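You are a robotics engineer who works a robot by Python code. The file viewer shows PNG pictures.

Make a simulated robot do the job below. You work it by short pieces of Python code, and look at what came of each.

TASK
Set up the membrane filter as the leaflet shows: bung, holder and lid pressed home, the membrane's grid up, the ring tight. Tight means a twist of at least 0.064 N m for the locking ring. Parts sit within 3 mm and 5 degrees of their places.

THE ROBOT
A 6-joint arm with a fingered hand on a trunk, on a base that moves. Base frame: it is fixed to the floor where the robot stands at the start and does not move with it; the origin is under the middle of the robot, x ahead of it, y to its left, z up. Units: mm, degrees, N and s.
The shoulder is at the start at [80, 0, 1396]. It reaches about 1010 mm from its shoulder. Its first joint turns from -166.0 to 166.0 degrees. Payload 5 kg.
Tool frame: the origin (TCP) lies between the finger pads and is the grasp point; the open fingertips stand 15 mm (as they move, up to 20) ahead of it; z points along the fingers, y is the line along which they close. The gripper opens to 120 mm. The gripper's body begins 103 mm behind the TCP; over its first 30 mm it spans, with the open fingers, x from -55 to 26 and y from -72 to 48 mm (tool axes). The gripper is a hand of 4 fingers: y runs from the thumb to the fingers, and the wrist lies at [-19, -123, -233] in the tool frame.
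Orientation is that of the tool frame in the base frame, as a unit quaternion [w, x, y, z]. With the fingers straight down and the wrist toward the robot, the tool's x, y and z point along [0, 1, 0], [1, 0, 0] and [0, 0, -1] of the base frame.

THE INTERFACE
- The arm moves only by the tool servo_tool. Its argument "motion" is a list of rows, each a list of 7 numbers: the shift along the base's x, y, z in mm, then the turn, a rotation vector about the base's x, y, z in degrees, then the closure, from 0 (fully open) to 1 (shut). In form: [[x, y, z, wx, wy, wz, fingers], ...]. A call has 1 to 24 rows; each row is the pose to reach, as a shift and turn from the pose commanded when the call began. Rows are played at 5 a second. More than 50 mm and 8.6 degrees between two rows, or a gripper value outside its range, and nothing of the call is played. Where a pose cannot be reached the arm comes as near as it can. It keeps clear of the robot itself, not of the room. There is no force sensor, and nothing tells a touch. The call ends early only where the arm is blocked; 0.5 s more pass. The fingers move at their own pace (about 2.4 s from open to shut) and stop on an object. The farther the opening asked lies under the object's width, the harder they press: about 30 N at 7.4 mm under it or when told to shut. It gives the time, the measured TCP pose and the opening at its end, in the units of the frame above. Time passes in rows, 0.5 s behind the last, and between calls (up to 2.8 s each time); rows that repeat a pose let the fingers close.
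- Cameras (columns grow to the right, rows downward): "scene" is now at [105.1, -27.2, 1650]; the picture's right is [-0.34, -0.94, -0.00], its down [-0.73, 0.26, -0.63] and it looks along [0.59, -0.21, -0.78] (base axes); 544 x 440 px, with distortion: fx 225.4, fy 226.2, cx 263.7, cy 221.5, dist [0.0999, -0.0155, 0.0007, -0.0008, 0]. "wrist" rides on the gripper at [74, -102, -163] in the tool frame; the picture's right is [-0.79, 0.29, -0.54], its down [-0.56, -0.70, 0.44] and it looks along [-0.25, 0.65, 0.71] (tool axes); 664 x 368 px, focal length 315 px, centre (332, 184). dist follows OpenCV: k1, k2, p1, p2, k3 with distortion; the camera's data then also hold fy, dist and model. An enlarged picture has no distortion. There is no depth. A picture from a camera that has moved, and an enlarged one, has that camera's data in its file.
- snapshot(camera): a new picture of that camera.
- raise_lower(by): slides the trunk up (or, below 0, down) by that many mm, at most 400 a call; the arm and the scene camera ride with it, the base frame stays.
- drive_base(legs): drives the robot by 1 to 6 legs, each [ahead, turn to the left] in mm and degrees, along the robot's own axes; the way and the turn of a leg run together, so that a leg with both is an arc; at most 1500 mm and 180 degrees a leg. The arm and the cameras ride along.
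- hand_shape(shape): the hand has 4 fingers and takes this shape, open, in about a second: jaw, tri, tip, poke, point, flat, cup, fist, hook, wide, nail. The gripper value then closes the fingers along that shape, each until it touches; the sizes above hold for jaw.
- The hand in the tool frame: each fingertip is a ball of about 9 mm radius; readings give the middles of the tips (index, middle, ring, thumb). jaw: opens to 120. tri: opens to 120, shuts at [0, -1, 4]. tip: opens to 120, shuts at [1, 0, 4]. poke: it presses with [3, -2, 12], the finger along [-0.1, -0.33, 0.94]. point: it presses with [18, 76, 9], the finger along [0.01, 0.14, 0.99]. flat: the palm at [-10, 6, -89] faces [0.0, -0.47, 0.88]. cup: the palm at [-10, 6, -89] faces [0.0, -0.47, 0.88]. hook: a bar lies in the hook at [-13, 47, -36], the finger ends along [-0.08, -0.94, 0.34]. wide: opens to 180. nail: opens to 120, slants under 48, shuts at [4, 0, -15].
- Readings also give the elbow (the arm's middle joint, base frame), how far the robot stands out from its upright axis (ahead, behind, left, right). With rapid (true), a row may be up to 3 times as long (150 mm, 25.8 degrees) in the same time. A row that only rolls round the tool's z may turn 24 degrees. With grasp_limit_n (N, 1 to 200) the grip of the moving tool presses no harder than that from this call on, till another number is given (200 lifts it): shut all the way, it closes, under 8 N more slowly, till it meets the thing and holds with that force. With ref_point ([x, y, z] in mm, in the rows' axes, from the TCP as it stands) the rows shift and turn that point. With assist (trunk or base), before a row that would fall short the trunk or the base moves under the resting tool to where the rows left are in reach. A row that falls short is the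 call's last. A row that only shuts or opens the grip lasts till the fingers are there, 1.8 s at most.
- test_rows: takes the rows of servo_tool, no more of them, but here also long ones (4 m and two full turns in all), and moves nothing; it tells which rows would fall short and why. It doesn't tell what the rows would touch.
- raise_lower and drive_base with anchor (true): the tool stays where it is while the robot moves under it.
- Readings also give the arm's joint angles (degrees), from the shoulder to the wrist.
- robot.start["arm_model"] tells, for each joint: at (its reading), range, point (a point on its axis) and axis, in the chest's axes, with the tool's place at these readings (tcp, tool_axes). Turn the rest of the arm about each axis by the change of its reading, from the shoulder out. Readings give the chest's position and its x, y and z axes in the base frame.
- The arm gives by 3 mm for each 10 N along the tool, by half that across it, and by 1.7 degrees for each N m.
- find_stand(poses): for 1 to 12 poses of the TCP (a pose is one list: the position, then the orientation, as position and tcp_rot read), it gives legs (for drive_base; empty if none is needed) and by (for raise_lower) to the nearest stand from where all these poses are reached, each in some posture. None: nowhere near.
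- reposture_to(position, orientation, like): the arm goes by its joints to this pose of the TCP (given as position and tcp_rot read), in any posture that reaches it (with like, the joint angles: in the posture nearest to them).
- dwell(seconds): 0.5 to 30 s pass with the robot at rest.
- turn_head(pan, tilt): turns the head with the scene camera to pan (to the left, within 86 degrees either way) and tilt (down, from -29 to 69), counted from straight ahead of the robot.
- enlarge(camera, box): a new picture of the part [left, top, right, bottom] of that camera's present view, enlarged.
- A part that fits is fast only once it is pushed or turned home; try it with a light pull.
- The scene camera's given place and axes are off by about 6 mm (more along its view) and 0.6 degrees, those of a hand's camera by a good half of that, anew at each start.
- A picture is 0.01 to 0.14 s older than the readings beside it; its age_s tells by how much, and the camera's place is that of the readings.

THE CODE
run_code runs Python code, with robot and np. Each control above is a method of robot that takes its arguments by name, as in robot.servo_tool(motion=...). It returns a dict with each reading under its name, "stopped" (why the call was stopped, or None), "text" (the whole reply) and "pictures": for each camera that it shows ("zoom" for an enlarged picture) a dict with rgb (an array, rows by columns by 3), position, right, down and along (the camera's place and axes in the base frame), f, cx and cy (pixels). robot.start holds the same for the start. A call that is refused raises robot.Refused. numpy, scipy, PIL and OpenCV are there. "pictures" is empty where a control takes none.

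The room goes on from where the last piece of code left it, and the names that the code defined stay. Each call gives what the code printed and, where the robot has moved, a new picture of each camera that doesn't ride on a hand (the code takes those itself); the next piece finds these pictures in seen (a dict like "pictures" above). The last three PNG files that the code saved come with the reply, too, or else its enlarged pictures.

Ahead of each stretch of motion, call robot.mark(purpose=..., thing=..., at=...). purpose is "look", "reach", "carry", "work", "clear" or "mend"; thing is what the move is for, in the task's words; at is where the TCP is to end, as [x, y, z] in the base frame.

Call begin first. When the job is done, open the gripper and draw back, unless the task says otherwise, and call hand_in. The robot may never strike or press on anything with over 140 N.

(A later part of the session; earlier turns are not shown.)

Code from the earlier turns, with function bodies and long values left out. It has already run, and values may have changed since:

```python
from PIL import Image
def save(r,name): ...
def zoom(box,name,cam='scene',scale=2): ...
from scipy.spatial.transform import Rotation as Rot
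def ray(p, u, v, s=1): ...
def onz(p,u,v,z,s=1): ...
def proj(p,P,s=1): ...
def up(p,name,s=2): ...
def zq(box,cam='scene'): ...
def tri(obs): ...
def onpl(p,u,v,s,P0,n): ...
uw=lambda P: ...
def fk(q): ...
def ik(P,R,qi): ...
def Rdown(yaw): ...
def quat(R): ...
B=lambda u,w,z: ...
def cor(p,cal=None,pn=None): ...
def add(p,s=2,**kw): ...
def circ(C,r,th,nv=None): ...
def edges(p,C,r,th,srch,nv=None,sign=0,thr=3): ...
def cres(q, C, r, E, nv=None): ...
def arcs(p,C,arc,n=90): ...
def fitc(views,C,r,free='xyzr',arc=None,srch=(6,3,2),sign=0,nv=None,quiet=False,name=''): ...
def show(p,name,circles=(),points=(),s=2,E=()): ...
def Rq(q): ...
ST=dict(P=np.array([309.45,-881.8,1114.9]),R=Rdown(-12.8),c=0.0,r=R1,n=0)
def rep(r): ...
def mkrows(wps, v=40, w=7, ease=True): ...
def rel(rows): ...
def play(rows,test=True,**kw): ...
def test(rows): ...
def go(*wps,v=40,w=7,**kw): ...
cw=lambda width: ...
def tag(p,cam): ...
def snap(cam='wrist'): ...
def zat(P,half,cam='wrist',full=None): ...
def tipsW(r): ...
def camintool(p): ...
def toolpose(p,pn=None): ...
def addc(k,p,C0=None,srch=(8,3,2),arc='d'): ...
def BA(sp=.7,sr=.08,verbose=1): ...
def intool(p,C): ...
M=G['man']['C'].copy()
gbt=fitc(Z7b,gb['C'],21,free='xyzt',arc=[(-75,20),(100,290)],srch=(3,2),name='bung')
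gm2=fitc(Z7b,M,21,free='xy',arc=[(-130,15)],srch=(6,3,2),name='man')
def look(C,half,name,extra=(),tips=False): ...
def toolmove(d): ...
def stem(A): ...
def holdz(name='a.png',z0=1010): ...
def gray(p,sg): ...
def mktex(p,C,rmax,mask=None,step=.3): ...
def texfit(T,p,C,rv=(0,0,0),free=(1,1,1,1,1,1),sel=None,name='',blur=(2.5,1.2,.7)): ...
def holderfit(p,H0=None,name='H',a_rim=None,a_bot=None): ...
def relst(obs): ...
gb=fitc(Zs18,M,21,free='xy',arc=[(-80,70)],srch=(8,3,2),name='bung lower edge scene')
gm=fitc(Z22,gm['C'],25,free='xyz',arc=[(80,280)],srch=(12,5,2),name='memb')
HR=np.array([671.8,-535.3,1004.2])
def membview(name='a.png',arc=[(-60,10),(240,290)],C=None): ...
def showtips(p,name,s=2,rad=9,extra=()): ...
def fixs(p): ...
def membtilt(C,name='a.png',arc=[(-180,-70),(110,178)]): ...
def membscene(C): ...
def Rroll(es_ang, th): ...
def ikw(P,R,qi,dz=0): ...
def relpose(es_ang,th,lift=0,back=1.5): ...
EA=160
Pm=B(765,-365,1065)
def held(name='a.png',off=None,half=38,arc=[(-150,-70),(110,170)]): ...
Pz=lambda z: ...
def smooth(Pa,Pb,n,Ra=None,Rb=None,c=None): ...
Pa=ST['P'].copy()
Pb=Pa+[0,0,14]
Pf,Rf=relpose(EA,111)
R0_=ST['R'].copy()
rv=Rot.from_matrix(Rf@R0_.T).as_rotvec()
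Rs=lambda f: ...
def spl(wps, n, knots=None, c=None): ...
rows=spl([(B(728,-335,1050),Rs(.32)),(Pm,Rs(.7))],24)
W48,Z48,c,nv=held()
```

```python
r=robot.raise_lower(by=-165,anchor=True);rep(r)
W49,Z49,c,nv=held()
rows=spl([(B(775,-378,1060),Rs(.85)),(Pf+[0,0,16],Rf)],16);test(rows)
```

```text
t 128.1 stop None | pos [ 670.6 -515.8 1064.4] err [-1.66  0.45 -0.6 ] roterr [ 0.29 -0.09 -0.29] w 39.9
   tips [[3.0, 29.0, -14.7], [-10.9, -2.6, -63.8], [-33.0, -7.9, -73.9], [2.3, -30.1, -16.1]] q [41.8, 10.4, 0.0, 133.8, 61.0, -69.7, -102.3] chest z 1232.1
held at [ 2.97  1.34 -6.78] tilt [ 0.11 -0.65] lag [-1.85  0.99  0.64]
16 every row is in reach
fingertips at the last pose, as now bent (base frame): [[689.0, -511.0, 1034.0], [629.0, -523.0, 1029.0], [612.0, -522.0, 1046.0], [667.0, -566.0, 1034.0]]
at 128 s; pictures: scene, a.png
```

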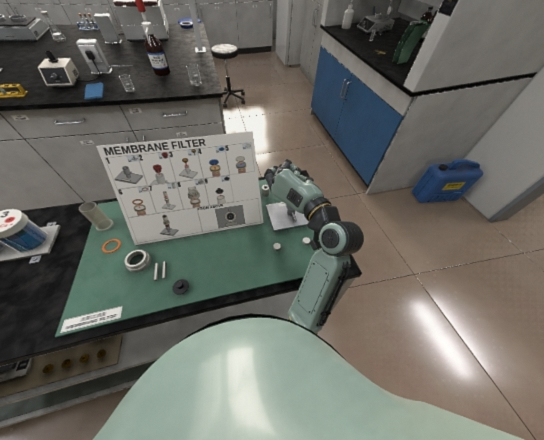

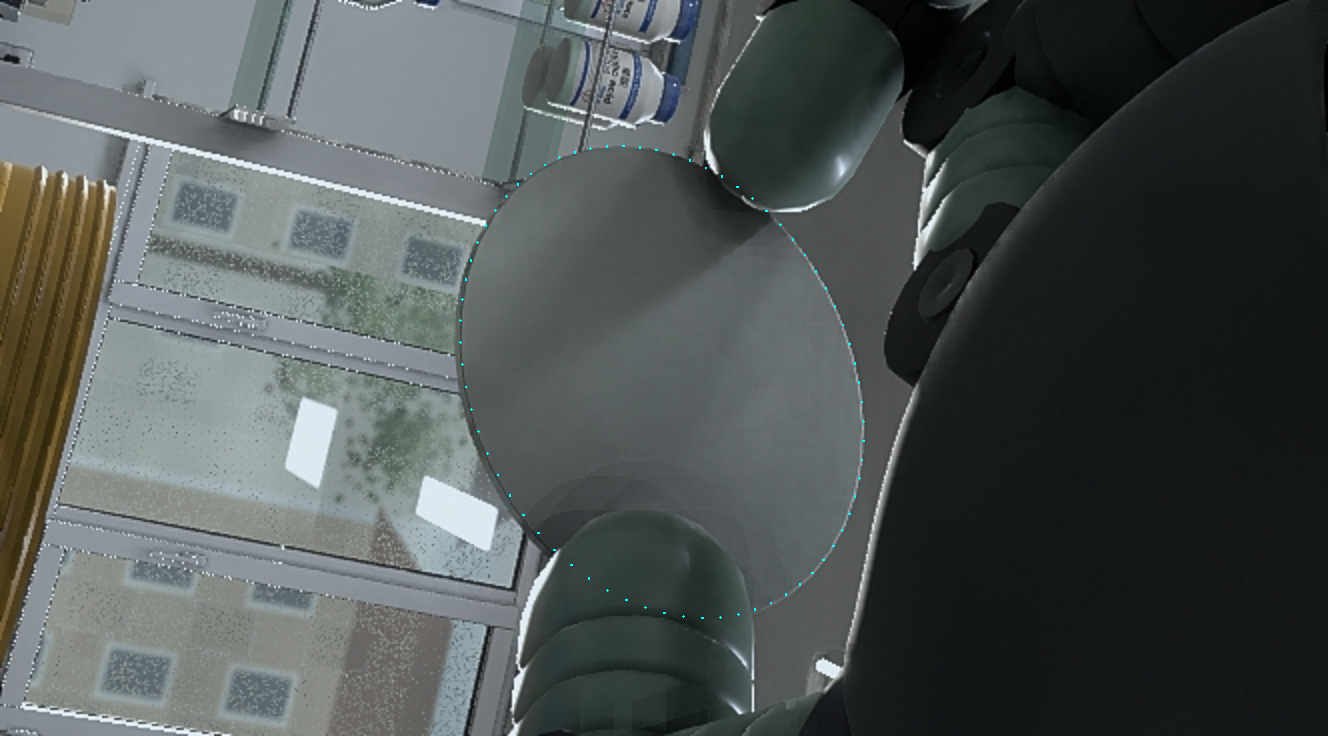

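```python
DO=np.array([2.9,1.4,-6.2])
Pf,Rf=relpose(EA,111,lift=2,back=4.3)
rows=spl([(B(775,-378,1060),Rs(.85)),(Pf+[0,0,15],Rf)],16);rows+=[rows[-1]];test(rows);play(rows)
W50,Z50,c,nv=held('a.png',half=45)
up(W50,'c.png')
SF=snap('scene');Zs=zat(HR+[0,0,15],50,'scene',SF);P,R=toolpose(W50);show(Zs,'b.png',[(P+R@c,25,R@nv),(HR,28)])
```

```text
17 every row is in reach
fingertips at the last pose, as now bent (base frame): [[685.0, -511.0, 1034.0], [626.0, -523.0, 1029.0], [609.0, -521.0, 1047.0], [664.0, -566.0, 1035.0]]
t 131.7 stop None | pos [ 687.  -542.5 1041.5] err [-1.11  0.13 -1.22] roterr [-0.01 -0.1  -0.13] w 40.0
   tips [[3.0, 29.0, -14.7], [-10.9, -2.6, -63.8], [-33.0, -7.9, -73.9], [2.3, -30.1, -16.1]] q [46.6, 11.7, 0.0, 108.0, 99.1, -71.8, -166.5] chest z 1232.1
held at [ 1.37  3.53 -4.49] tilt [-2.15 -1.61] lag [-1.64 -0.15  0.81]
at 132 s; pictures: scene, a.png, c.png, b.png
```

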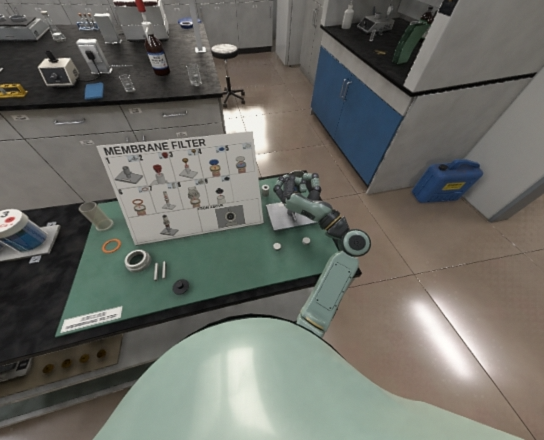

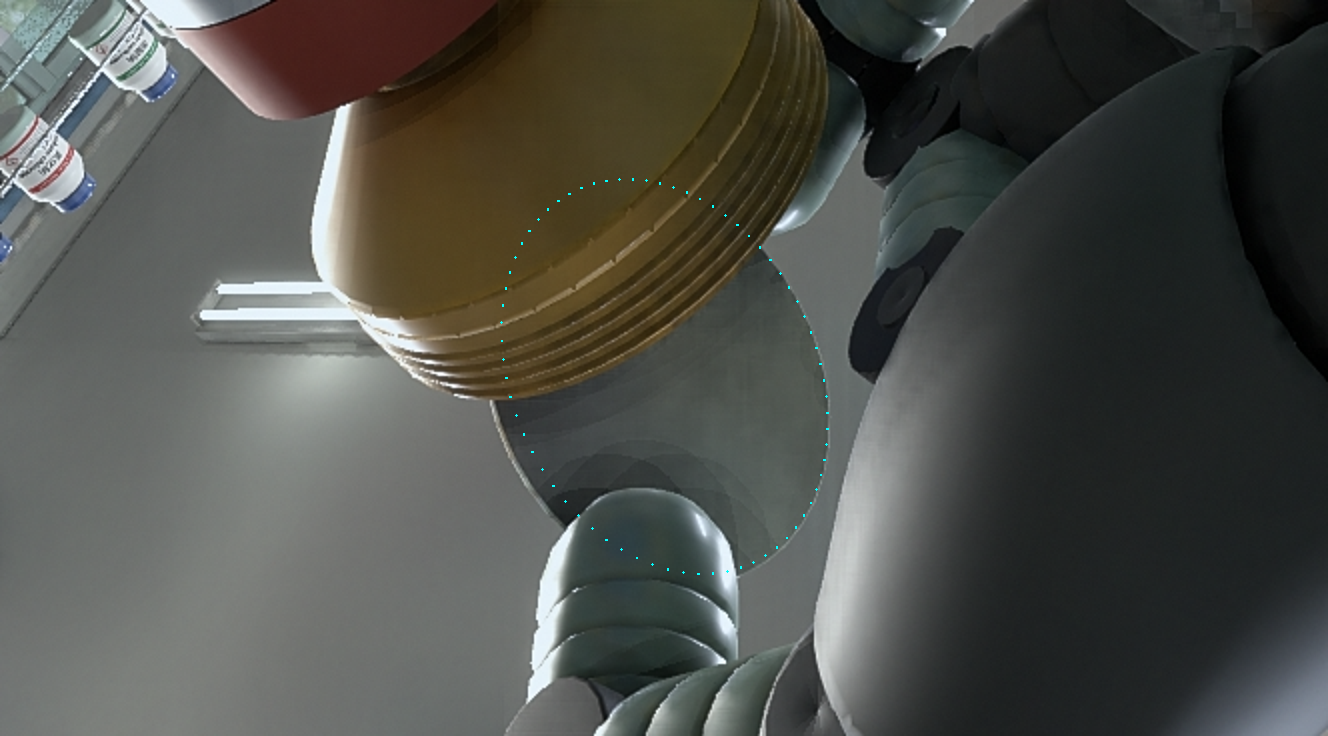

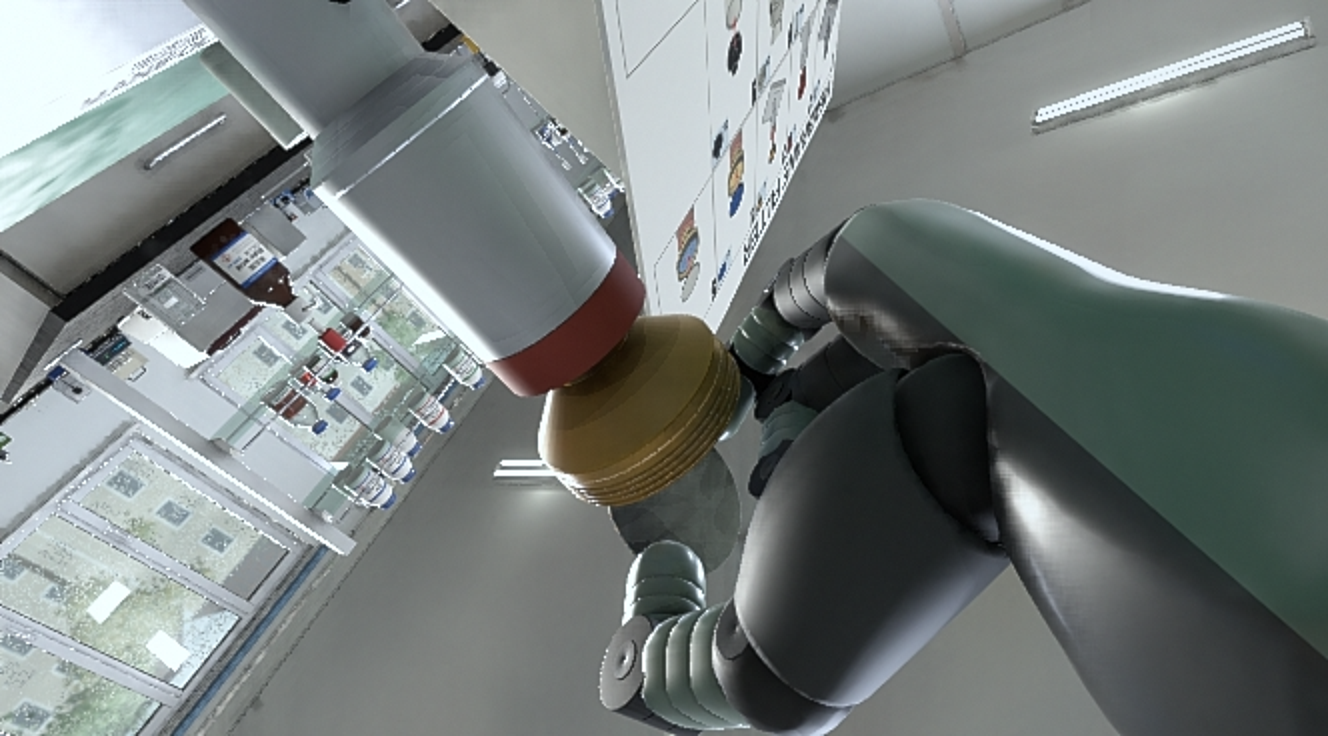

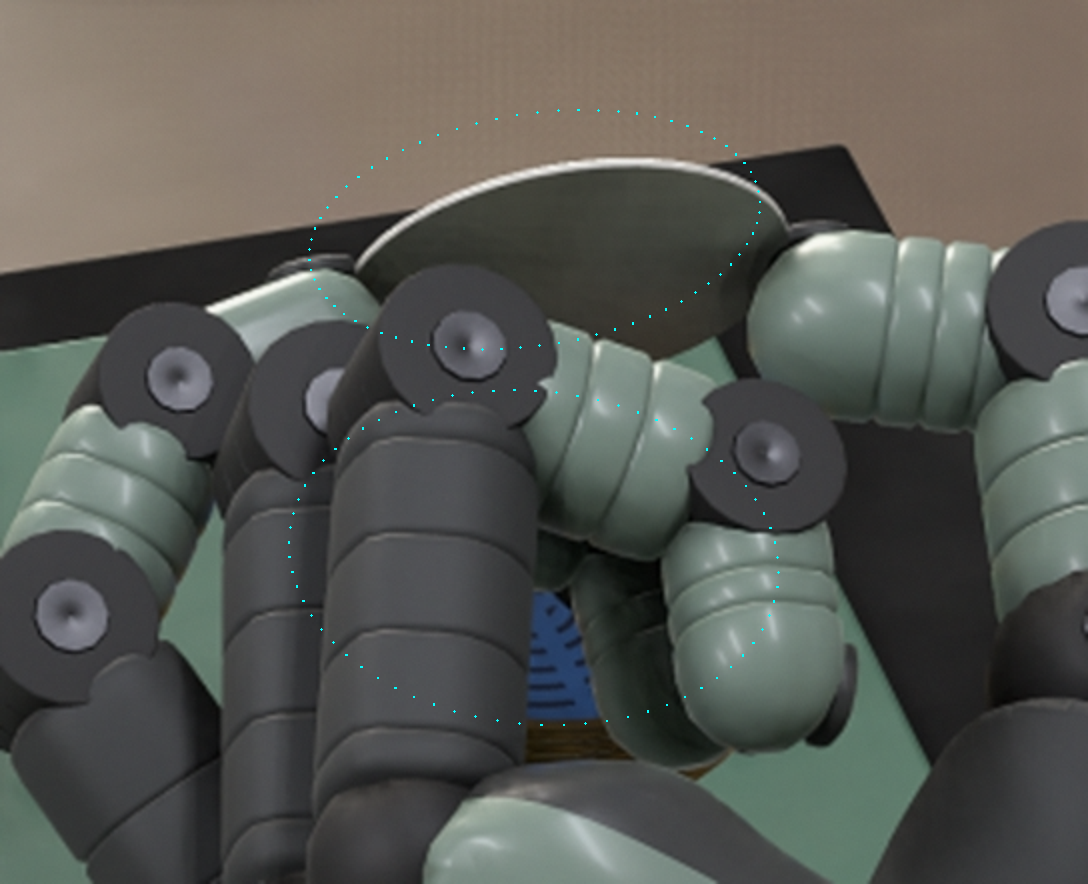

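```python
import inspect
w=snap();s=snap('scene')
Image.fromarray(w['rgb']).resize((1328,736),Image.BICUBIC).save('a.png')
P,R=toolpose(w);Cm=P+R@DO;print(P,Cm)
z=zat((Cm+HR)/2,60,full=w)
show(z,'b.png',[(HR,28),(HR-[0,0,14],28),(Cm,25,R[:,2])])
zs=zat((Cm+HR)/2,55,'scene',full=s)
show(zs,'c.png',[(HR,28),(HR,25.3),(Cm,25,R[:,2])])
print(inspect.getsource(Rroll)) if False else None
print(cor(s)['position'],cor(w)['position'])
```

```text
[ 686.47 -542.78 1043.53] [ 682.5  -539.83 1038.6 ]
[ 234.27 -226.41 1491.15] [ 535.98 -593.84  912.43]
at 132 s; pictures: a.png, b.png, c.png
```

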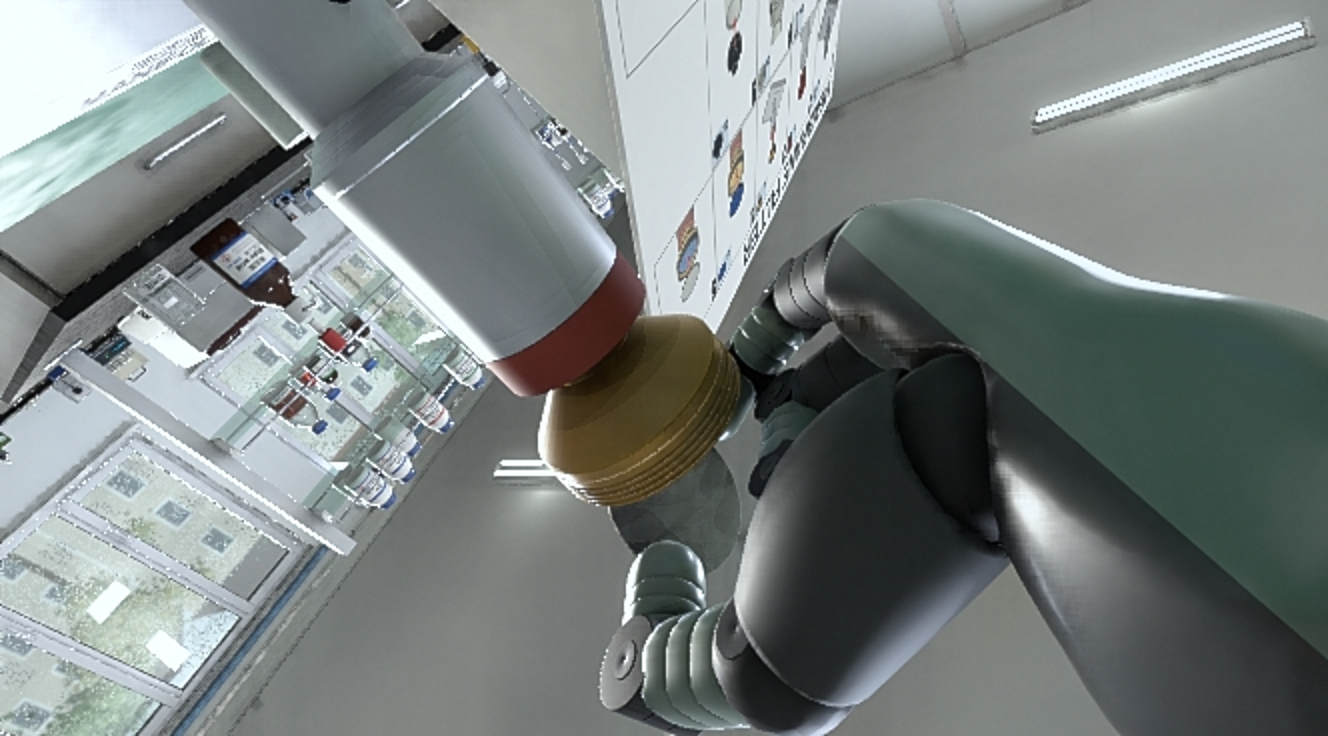

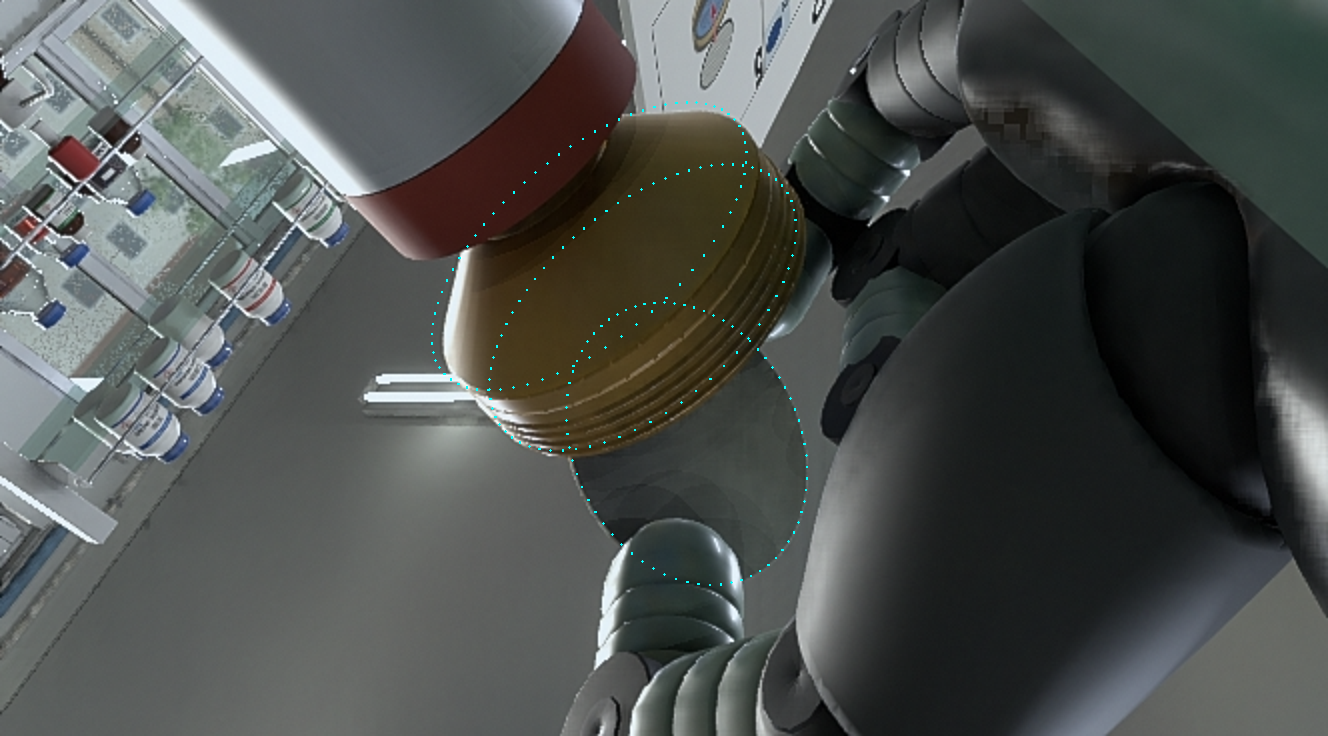

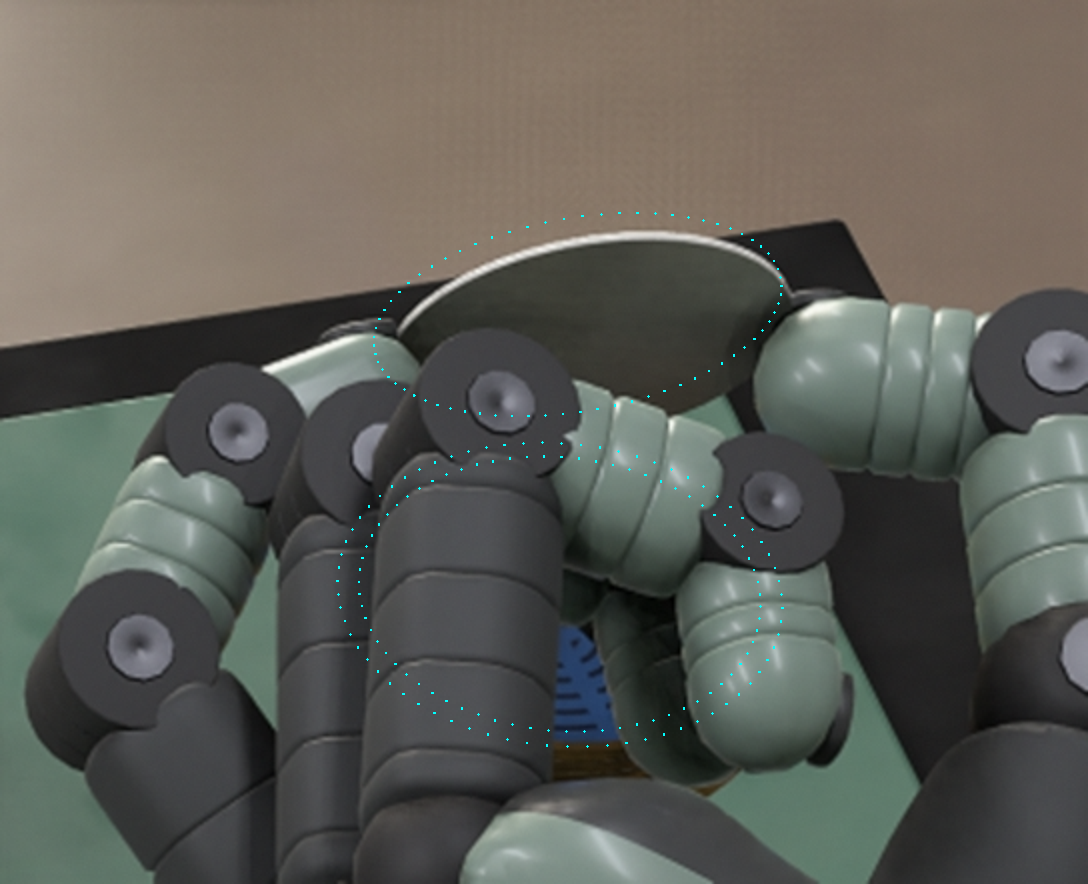

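```python
print(M)
z2=zat(HR-[0,0,25],55,full=w)
show(z2,'b.png',[(HR,28),(HR-[0,0,14],28),(np.r_[HR[:2],956.8],22.5),(np.r_[HR[:2],968.9],22.5)])
```

```text
[ 671.41 -535.65  956.77]
at 132 s; pictures: b.png
```

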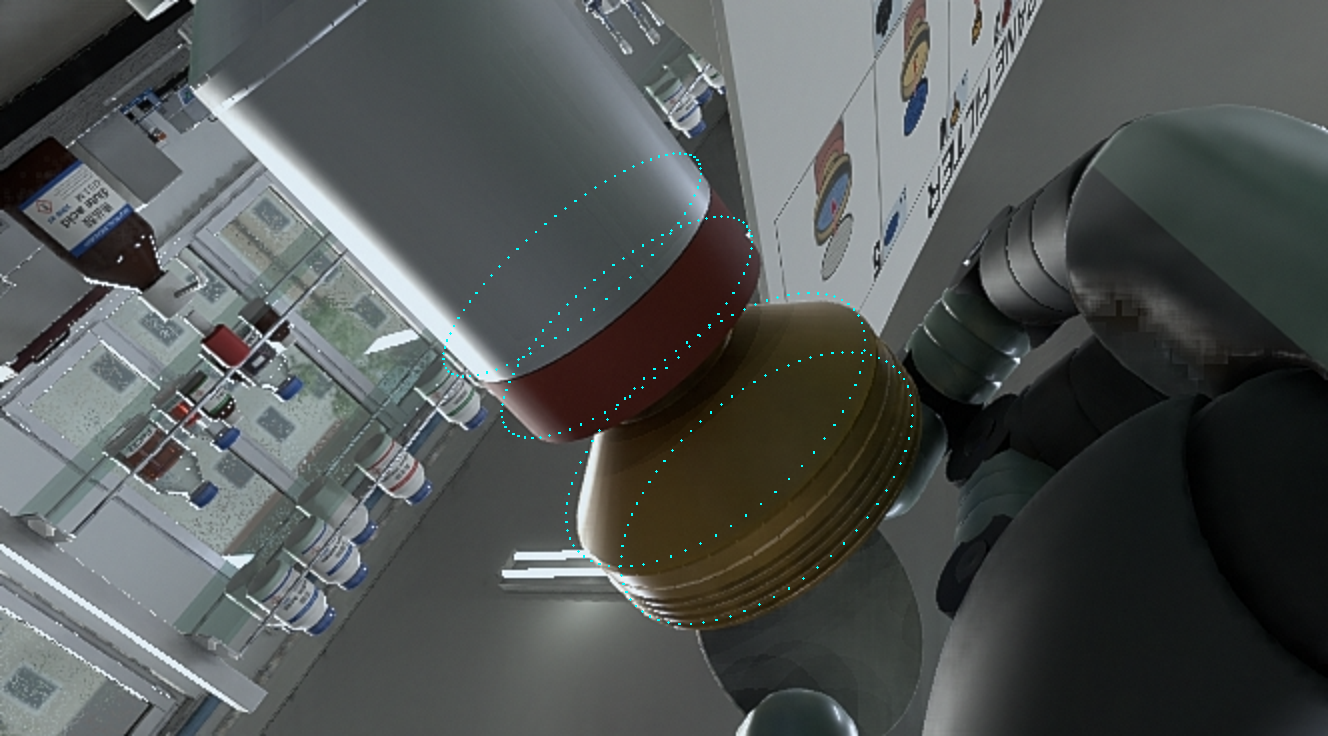

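```python
g1=fitc(z2,np.r_[HR[:2],959.5],21.5,free='xyz',arc=[(-75,75)],srch=(14,6,3,2),name='man top')
g2=fitc(z2,np.r_[HR[:2],971.5],21.5,free='xyz',arc=[(-75,75)],srch=(14,6,3,2),name='bung top')
g3=fitc(z2,HR+[0,0,.5],28,free='xyz',arc=[(-80,80)],srch=(6,3,2),name='rim')
g4=fitc(z2,HR-[0,0,12],28,free='xyz',arc=[(-100,100)],srch=(8,3,2),name='wall bottom')
z3=zat(HR-[0,0,25],36,full=w)
show(z3,'b.png',[g1,g2,g3,g4])
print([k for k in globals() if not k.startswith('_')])
```

```text
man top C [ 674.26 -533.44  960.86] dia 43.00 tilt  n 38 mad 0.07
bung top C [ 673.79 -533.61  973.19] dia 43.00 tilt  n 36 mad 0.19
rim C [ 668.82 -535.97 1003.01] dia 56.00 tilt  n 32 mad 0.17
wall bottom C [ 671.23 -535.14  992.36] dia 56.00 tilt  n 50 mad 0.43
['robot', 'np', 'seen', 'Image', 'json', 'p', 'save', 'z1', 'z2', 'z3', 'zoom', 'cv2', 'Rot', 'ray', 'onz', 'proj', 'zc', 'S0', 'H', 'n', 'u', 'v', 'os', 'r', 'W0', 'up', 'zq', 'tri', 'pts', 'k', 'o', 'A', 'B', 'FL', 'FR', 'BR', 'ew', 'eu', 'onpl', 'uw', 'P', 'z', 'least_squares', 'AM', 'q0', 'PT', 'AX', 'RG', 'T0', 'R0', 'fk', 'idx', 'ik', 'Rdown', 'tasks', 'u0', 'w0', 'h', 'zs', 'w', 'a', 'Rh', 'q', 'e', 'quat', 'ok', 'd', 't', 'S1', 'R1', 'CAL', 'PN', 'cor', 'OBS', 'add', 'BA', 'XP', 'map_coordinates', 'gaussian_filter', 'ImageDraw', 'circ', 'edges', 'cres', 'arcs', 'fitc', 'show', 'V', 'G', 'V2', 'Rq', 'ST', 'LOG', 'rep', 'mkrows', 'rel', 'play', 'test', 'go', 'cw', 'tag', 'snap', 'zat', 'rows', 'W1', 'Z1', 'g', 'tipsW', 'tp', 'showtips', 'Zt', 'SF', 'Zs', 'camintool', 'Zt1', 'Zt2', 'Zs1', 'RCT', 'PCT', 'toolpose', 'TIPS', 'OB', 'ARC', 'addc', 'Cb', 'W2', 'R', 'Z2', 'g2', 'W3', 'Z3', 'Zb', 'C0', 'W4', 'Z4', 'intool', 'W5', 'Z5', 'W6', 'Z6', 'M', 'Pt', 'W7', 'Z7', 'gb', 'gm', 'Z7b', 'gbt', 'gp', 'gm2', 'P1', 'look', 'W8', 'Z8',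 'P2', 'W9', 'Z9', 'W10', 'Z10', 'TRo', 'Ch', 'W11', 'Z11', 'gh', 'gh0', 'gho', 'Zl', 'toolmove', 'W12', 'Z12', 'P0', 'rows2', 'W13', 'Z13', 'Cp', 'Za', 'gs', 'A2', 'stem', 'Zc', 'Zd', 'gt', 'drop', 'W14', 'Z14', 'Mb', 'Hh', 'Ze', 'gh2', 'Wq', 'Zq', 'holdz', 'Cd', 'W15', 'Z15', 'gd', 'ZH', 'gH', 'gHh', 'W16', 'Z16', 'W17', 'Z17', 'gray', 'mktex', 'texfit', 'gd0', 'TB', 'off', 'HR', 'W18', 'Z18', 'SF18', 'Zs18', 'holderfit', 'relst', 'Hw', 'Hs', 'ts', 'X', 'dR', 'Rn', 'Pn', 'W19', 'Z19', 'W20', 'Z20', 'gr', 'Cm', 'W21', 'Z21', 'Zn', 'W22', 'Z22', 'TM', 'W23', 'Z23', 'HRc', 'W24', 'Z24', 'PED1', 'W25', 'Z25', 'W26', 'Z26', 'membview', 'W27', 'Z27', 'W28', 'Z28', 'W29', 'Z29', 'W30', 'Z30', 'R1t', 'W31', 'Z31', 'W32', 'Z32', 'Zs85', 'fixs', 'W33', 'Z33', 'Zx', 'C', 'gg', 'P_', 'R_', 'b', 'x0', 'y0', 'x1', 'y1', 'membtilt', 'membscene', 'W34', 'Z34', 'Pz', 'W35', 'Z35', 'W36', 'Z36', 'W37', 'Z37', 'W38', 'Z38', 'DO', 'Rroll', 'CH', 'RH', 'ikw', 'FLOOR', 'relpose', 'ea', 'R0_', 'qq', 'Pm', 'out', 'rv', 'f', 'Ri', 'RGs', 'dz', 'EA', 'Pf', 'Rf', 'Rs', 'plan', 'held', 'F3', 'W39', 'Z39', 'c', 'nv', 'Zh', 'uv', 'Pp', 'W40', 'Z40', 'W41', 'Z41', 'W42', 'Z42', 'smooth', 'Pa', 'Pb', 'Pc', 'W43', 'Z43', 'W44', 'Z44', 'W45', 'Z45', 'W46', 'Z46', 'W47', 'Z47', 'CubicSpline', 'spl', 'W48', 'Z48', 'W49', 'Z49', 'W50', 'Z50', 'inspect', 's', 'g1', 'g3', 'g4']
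at 132 s; pictures: b.png
```

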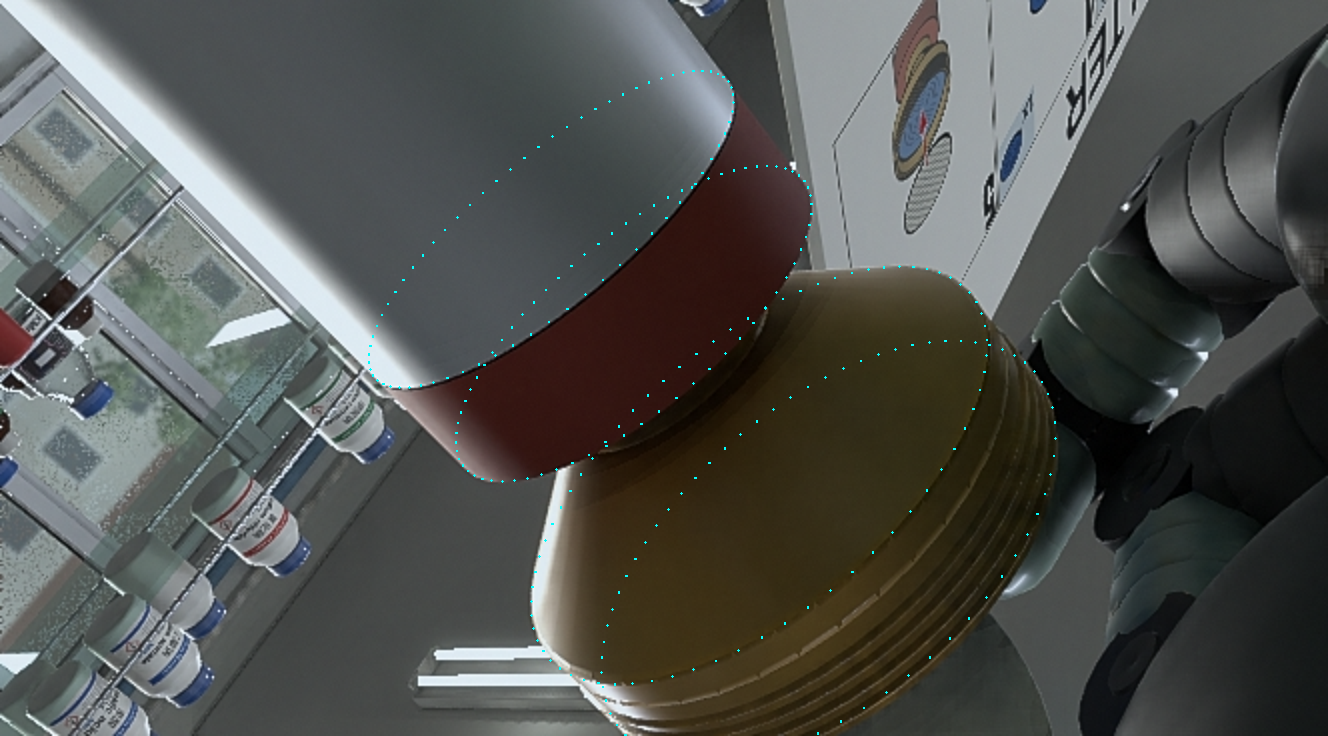

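```python
print(gm['r'],gb['r'] if 'r' in gb else None,gbt['r'],gm2['r'])
P,R=toolpose(w)
tips=np.array(ST['r']['fingertips'])
q=cor(zs)
print('proj tips',proj(q,[P+R@t for t in tips],2), 'disc',proj(q,Cm,2))
def onplane(q,uv,x):
    d=(uv[0]/2-q['cx'])/q['f']*q['right']+(uv[1]/2-q['cy'])/q['f']*q['down']+q['along'];o=R.T@(q['position']-P);d=R.T@d
    return o+d*(x-o[0])/d[0]
for nm,uv,x in [('ringPIP',(500,400),-42),('ringDIP',(772,497),-42),('ringtip',(760,690),-33),('midPIP',(385,452),-20),('idxDIP',(238,430),-6),('idxPIP',(140,645),-6)]:
    print(nm,onplane(q,np.array(uv)-[12,20],x))
zz=zat(P+R@np.array([-10,0,-40]),45,full=w)
show(zz,'b.png',[],[P+R@t for t in tips]+[P+R@np.array(t) for t in [(-11,0,-40),(-11,0,-30)]])
```

```text
25.0 21.0 21.0 21.0
proj tips [[362.08 393.69]
 [689.51 694.17]
 [782.3  688.22]
 [841.68 372.36]] disc [[576.93 318.02]]
ringPIP [-42.    22.77 -37.73]
ringDIP [-42.    -6.58 -51.94]
ringtip [-33.    -4.35 -71.45]
midPIP [-20.    32.48 -31.97]
idxDIP [ -6.    47.25 -20.6 ]
idxPIP [ -6.    61.86 -48.11]
at 132 s; pictures: b.png
```

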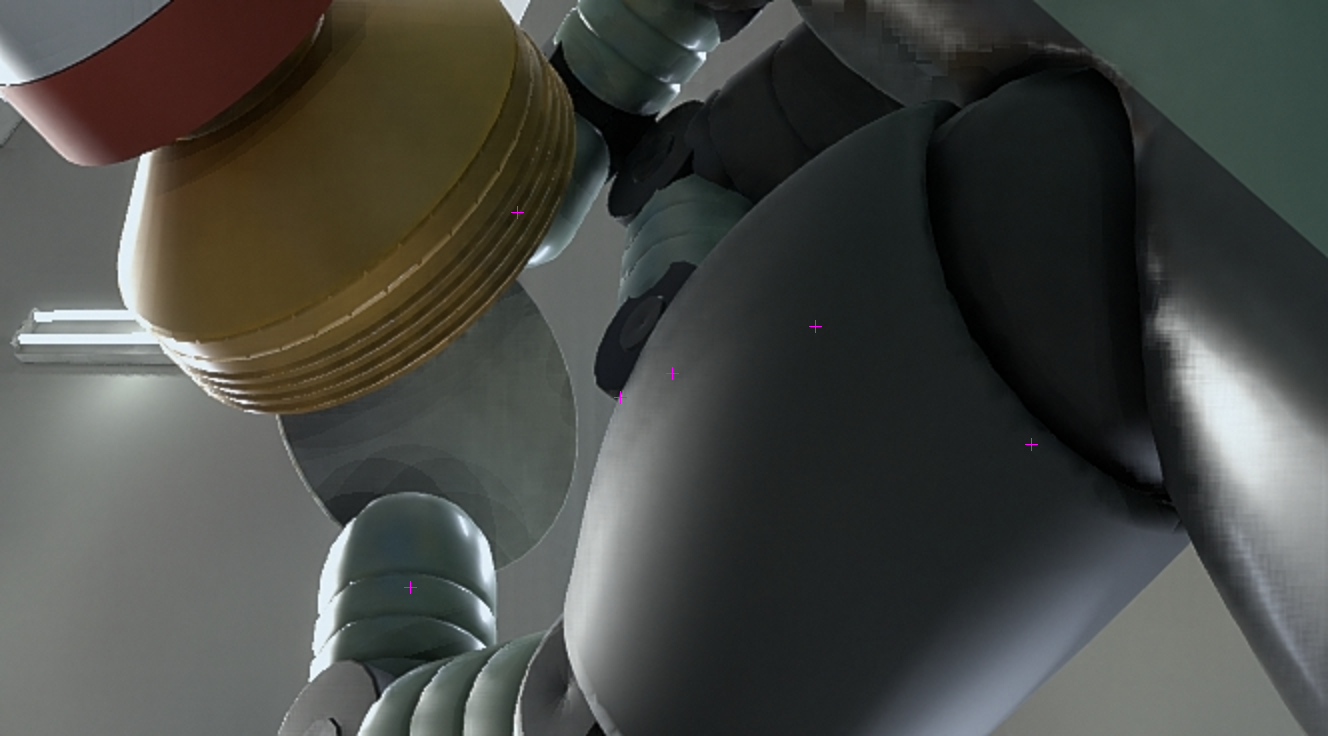

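```python
Pe=Pf+np.array([-0.4,0.3,1.3])
robot.mark(purpose='carry',thing='membrane',at=[float(x) for x in Pe])
play(smooth(ST['P'],Pe,5))
w=snap();P,R=toolpose(w);Cm=P+R@DO;print(P,Cm,Cm+25*R[:,0])
z=zat((Cm+HR)/2,50,full=w)
g1=fitc(z,np.r_[HR[:2],959.5],21.,free='xyz',arc=[(-75,75)],srch=(14,6,3,2),name='man top')
g4=fitc(z,HR-[0,0,12],28,free='xyz',arc=[(-100,100)],srch=(8,3,2),name='wall bottom')
show(z,'b.png',[g1,g4,(Cm,25,R[:,2])])
zs=zat((Cm+HR)/2,55,'scene');show(zs,'c.png',[(Cm,25,R[:,2])])
```

```text
t 133.2 stop None | pos [ 686.7 -542.7 1027.9] err [-1.01 -0.37 -1.12] roterr [-0.01 -0.1  -0.13] w 39.2
   tips [[3.0, 29.0, -14.7], [-10.9, -2.6, -63.8], [-33.0, -7.9, -73.9], [3.9, -30.5, -15.9]] q [46.6, 10.9, 0.0, 106.7, 99.8, -72.2, -168.7] chest z 1232.1
[ 685.62 -541.67 1029.62] [ 681.64 -538.72 1024.69] [ 690.03 -541.79 1001.34]
man top C [ 670.85 -533.9   959.73] dia 42.00 tilt  n 31 mad 0.05
wall bottom C [ 670.82 -534.25  992.18] dia 56.00 tilt  n 50 mad 0.55
at 133 s; pictures: scene, b.png, c.png
```

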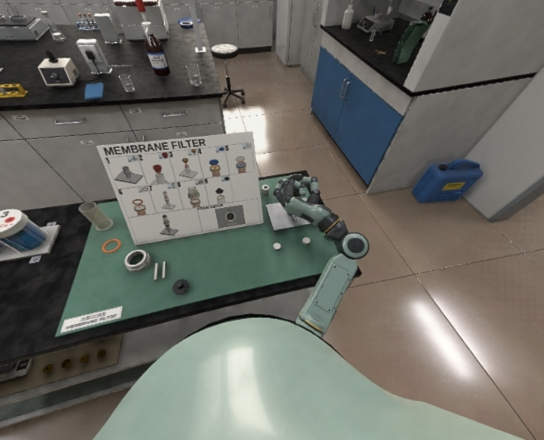

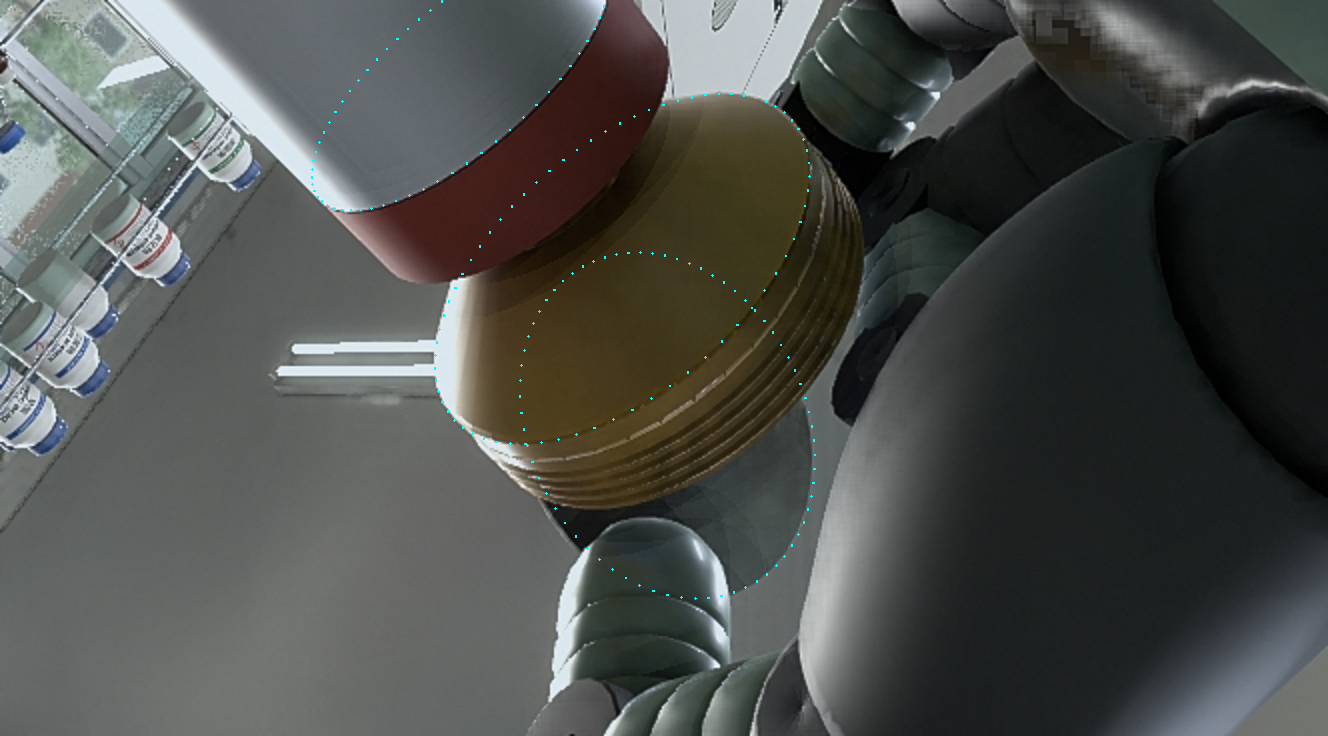

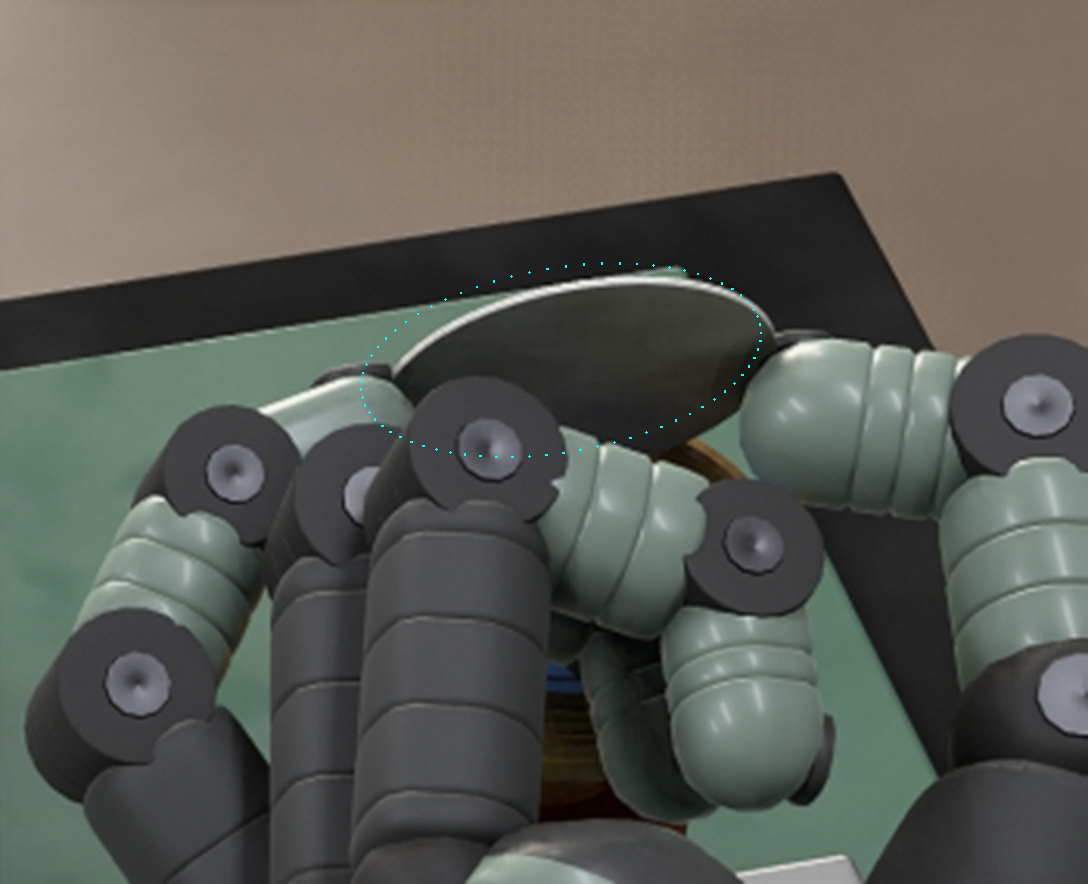

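```python
robot.mark(purpose='clear',thing='membrane',at=[float(x) for x in ST['P']])
play([(ST['P'],ST['R'],cw(x)) for x in (44,49,54,58,61)])
w=snap();P,R=toolpose(w)
z=zat(HR+[0,0,8],50,full=w);show(z,'b.png')
zs=zat(HR+[0,0,8],55,'scene');show(zs,'c.png')
```

```text
t 135.5 stop None | pos [ 686.7 -542.7 1028. ] err [-1.01 -0.37 -1.02] roterr [-0.01 -0.1  -0.13] w 60.4
   tips [[0.3, 39.1, -3.6], [-11.0, -4.2, -55.1], [-33.3, -7.3, -65.7], [0.7, -39.6, -6.1]] q [46.6, 10.9, 0.0, 106.7, 99.8, -72.2, -168.7] chest z 1232.1
at 136 s; pictures: scene, b.png, c.png
```

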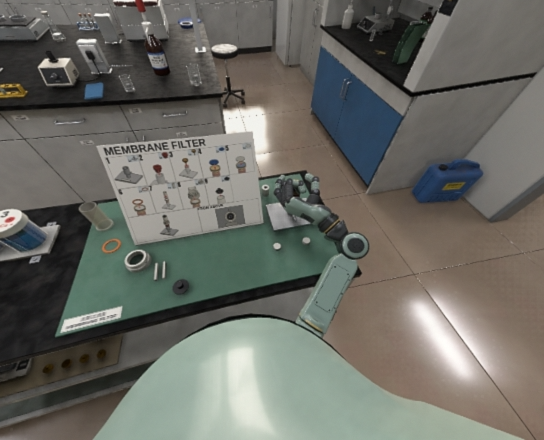

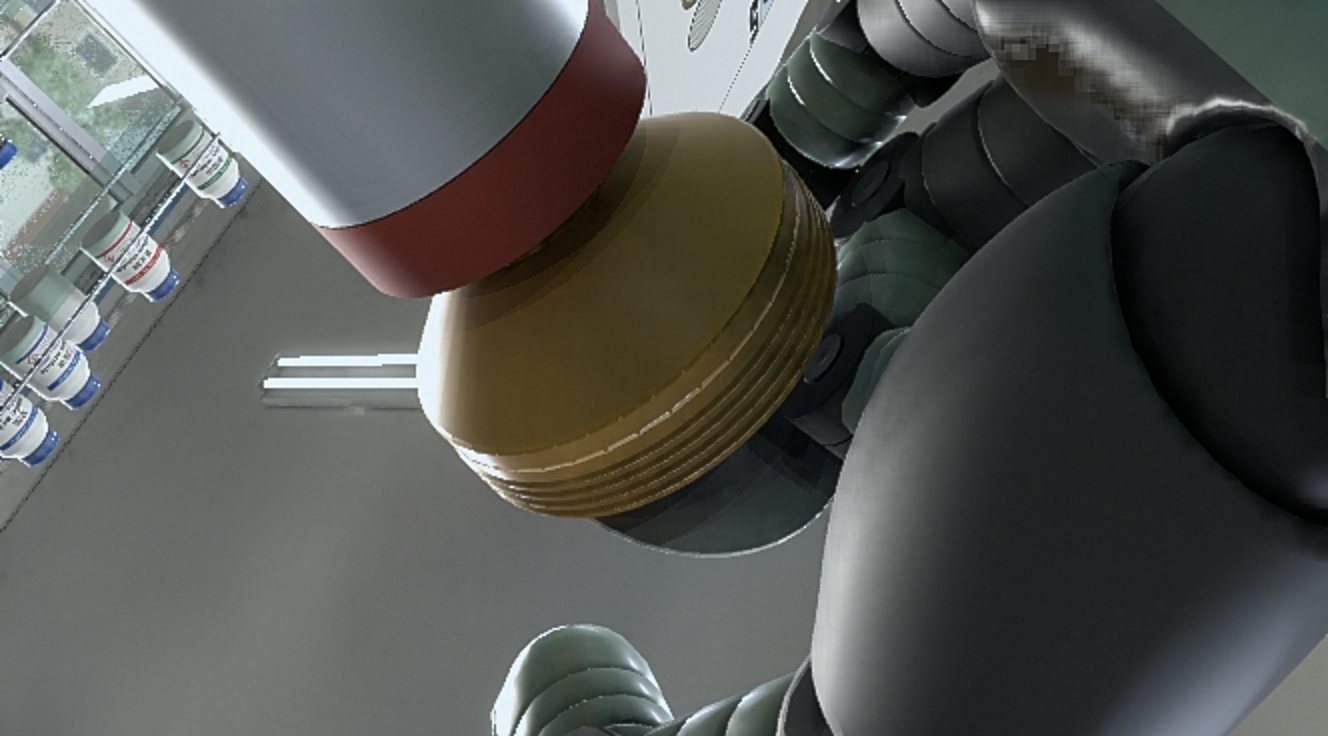

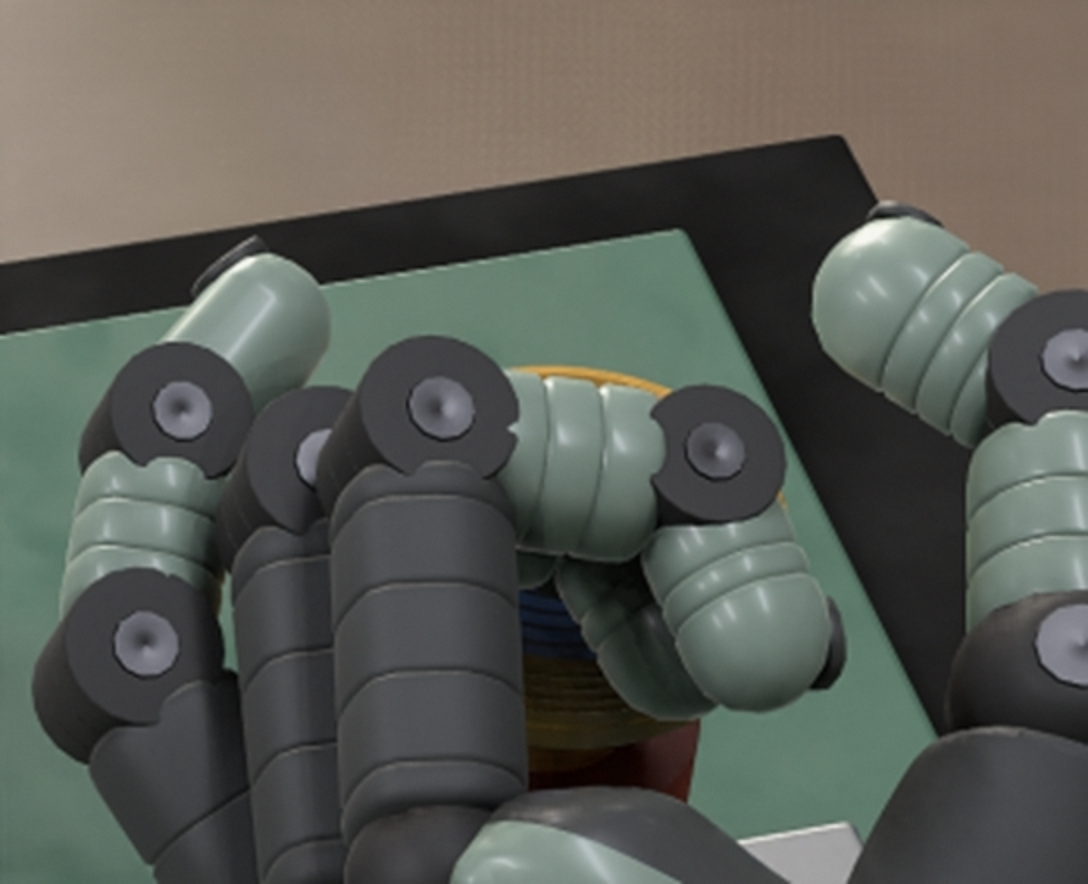

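```python
zh=Rf[:,2].copy();zh[2]=0;zh/=np.linalg.norm(zh)
Pe=ST['P']-28*zh+[0,0,-1]
robot.mark(purpose='clear',thing='membrane',at=[float(x) for x in Pe])
play(smooth(ST['P'],Pe,9))
w=snap();P,R=toolpose(w)
z=zat(HR+[0,0,8],50,full=w);show(z,'b.png')
zs=zat(HR+[0,0,8],55,'scene');show(zs,'c.png')
```

```text
t 137.4 stop None | pos [ 659.3 -532.9 1027.8] err [-2.1  -0.15 -0.22] roterr [ 0.11  0.04 -0.2 ] w 60.5
   tips [[-0.1, 39.4, -4.6], [-11.0, -4.2, -55.1], [-33.3, -7.3, -65.7], [0.7, -39.6, -6.1]] q [49.1, 8.1, 0.0, 110.2, 100.6, -74.2, -167.6] chest z 1232.1
at 137 s; pictures: scene, b.png, c.png
```

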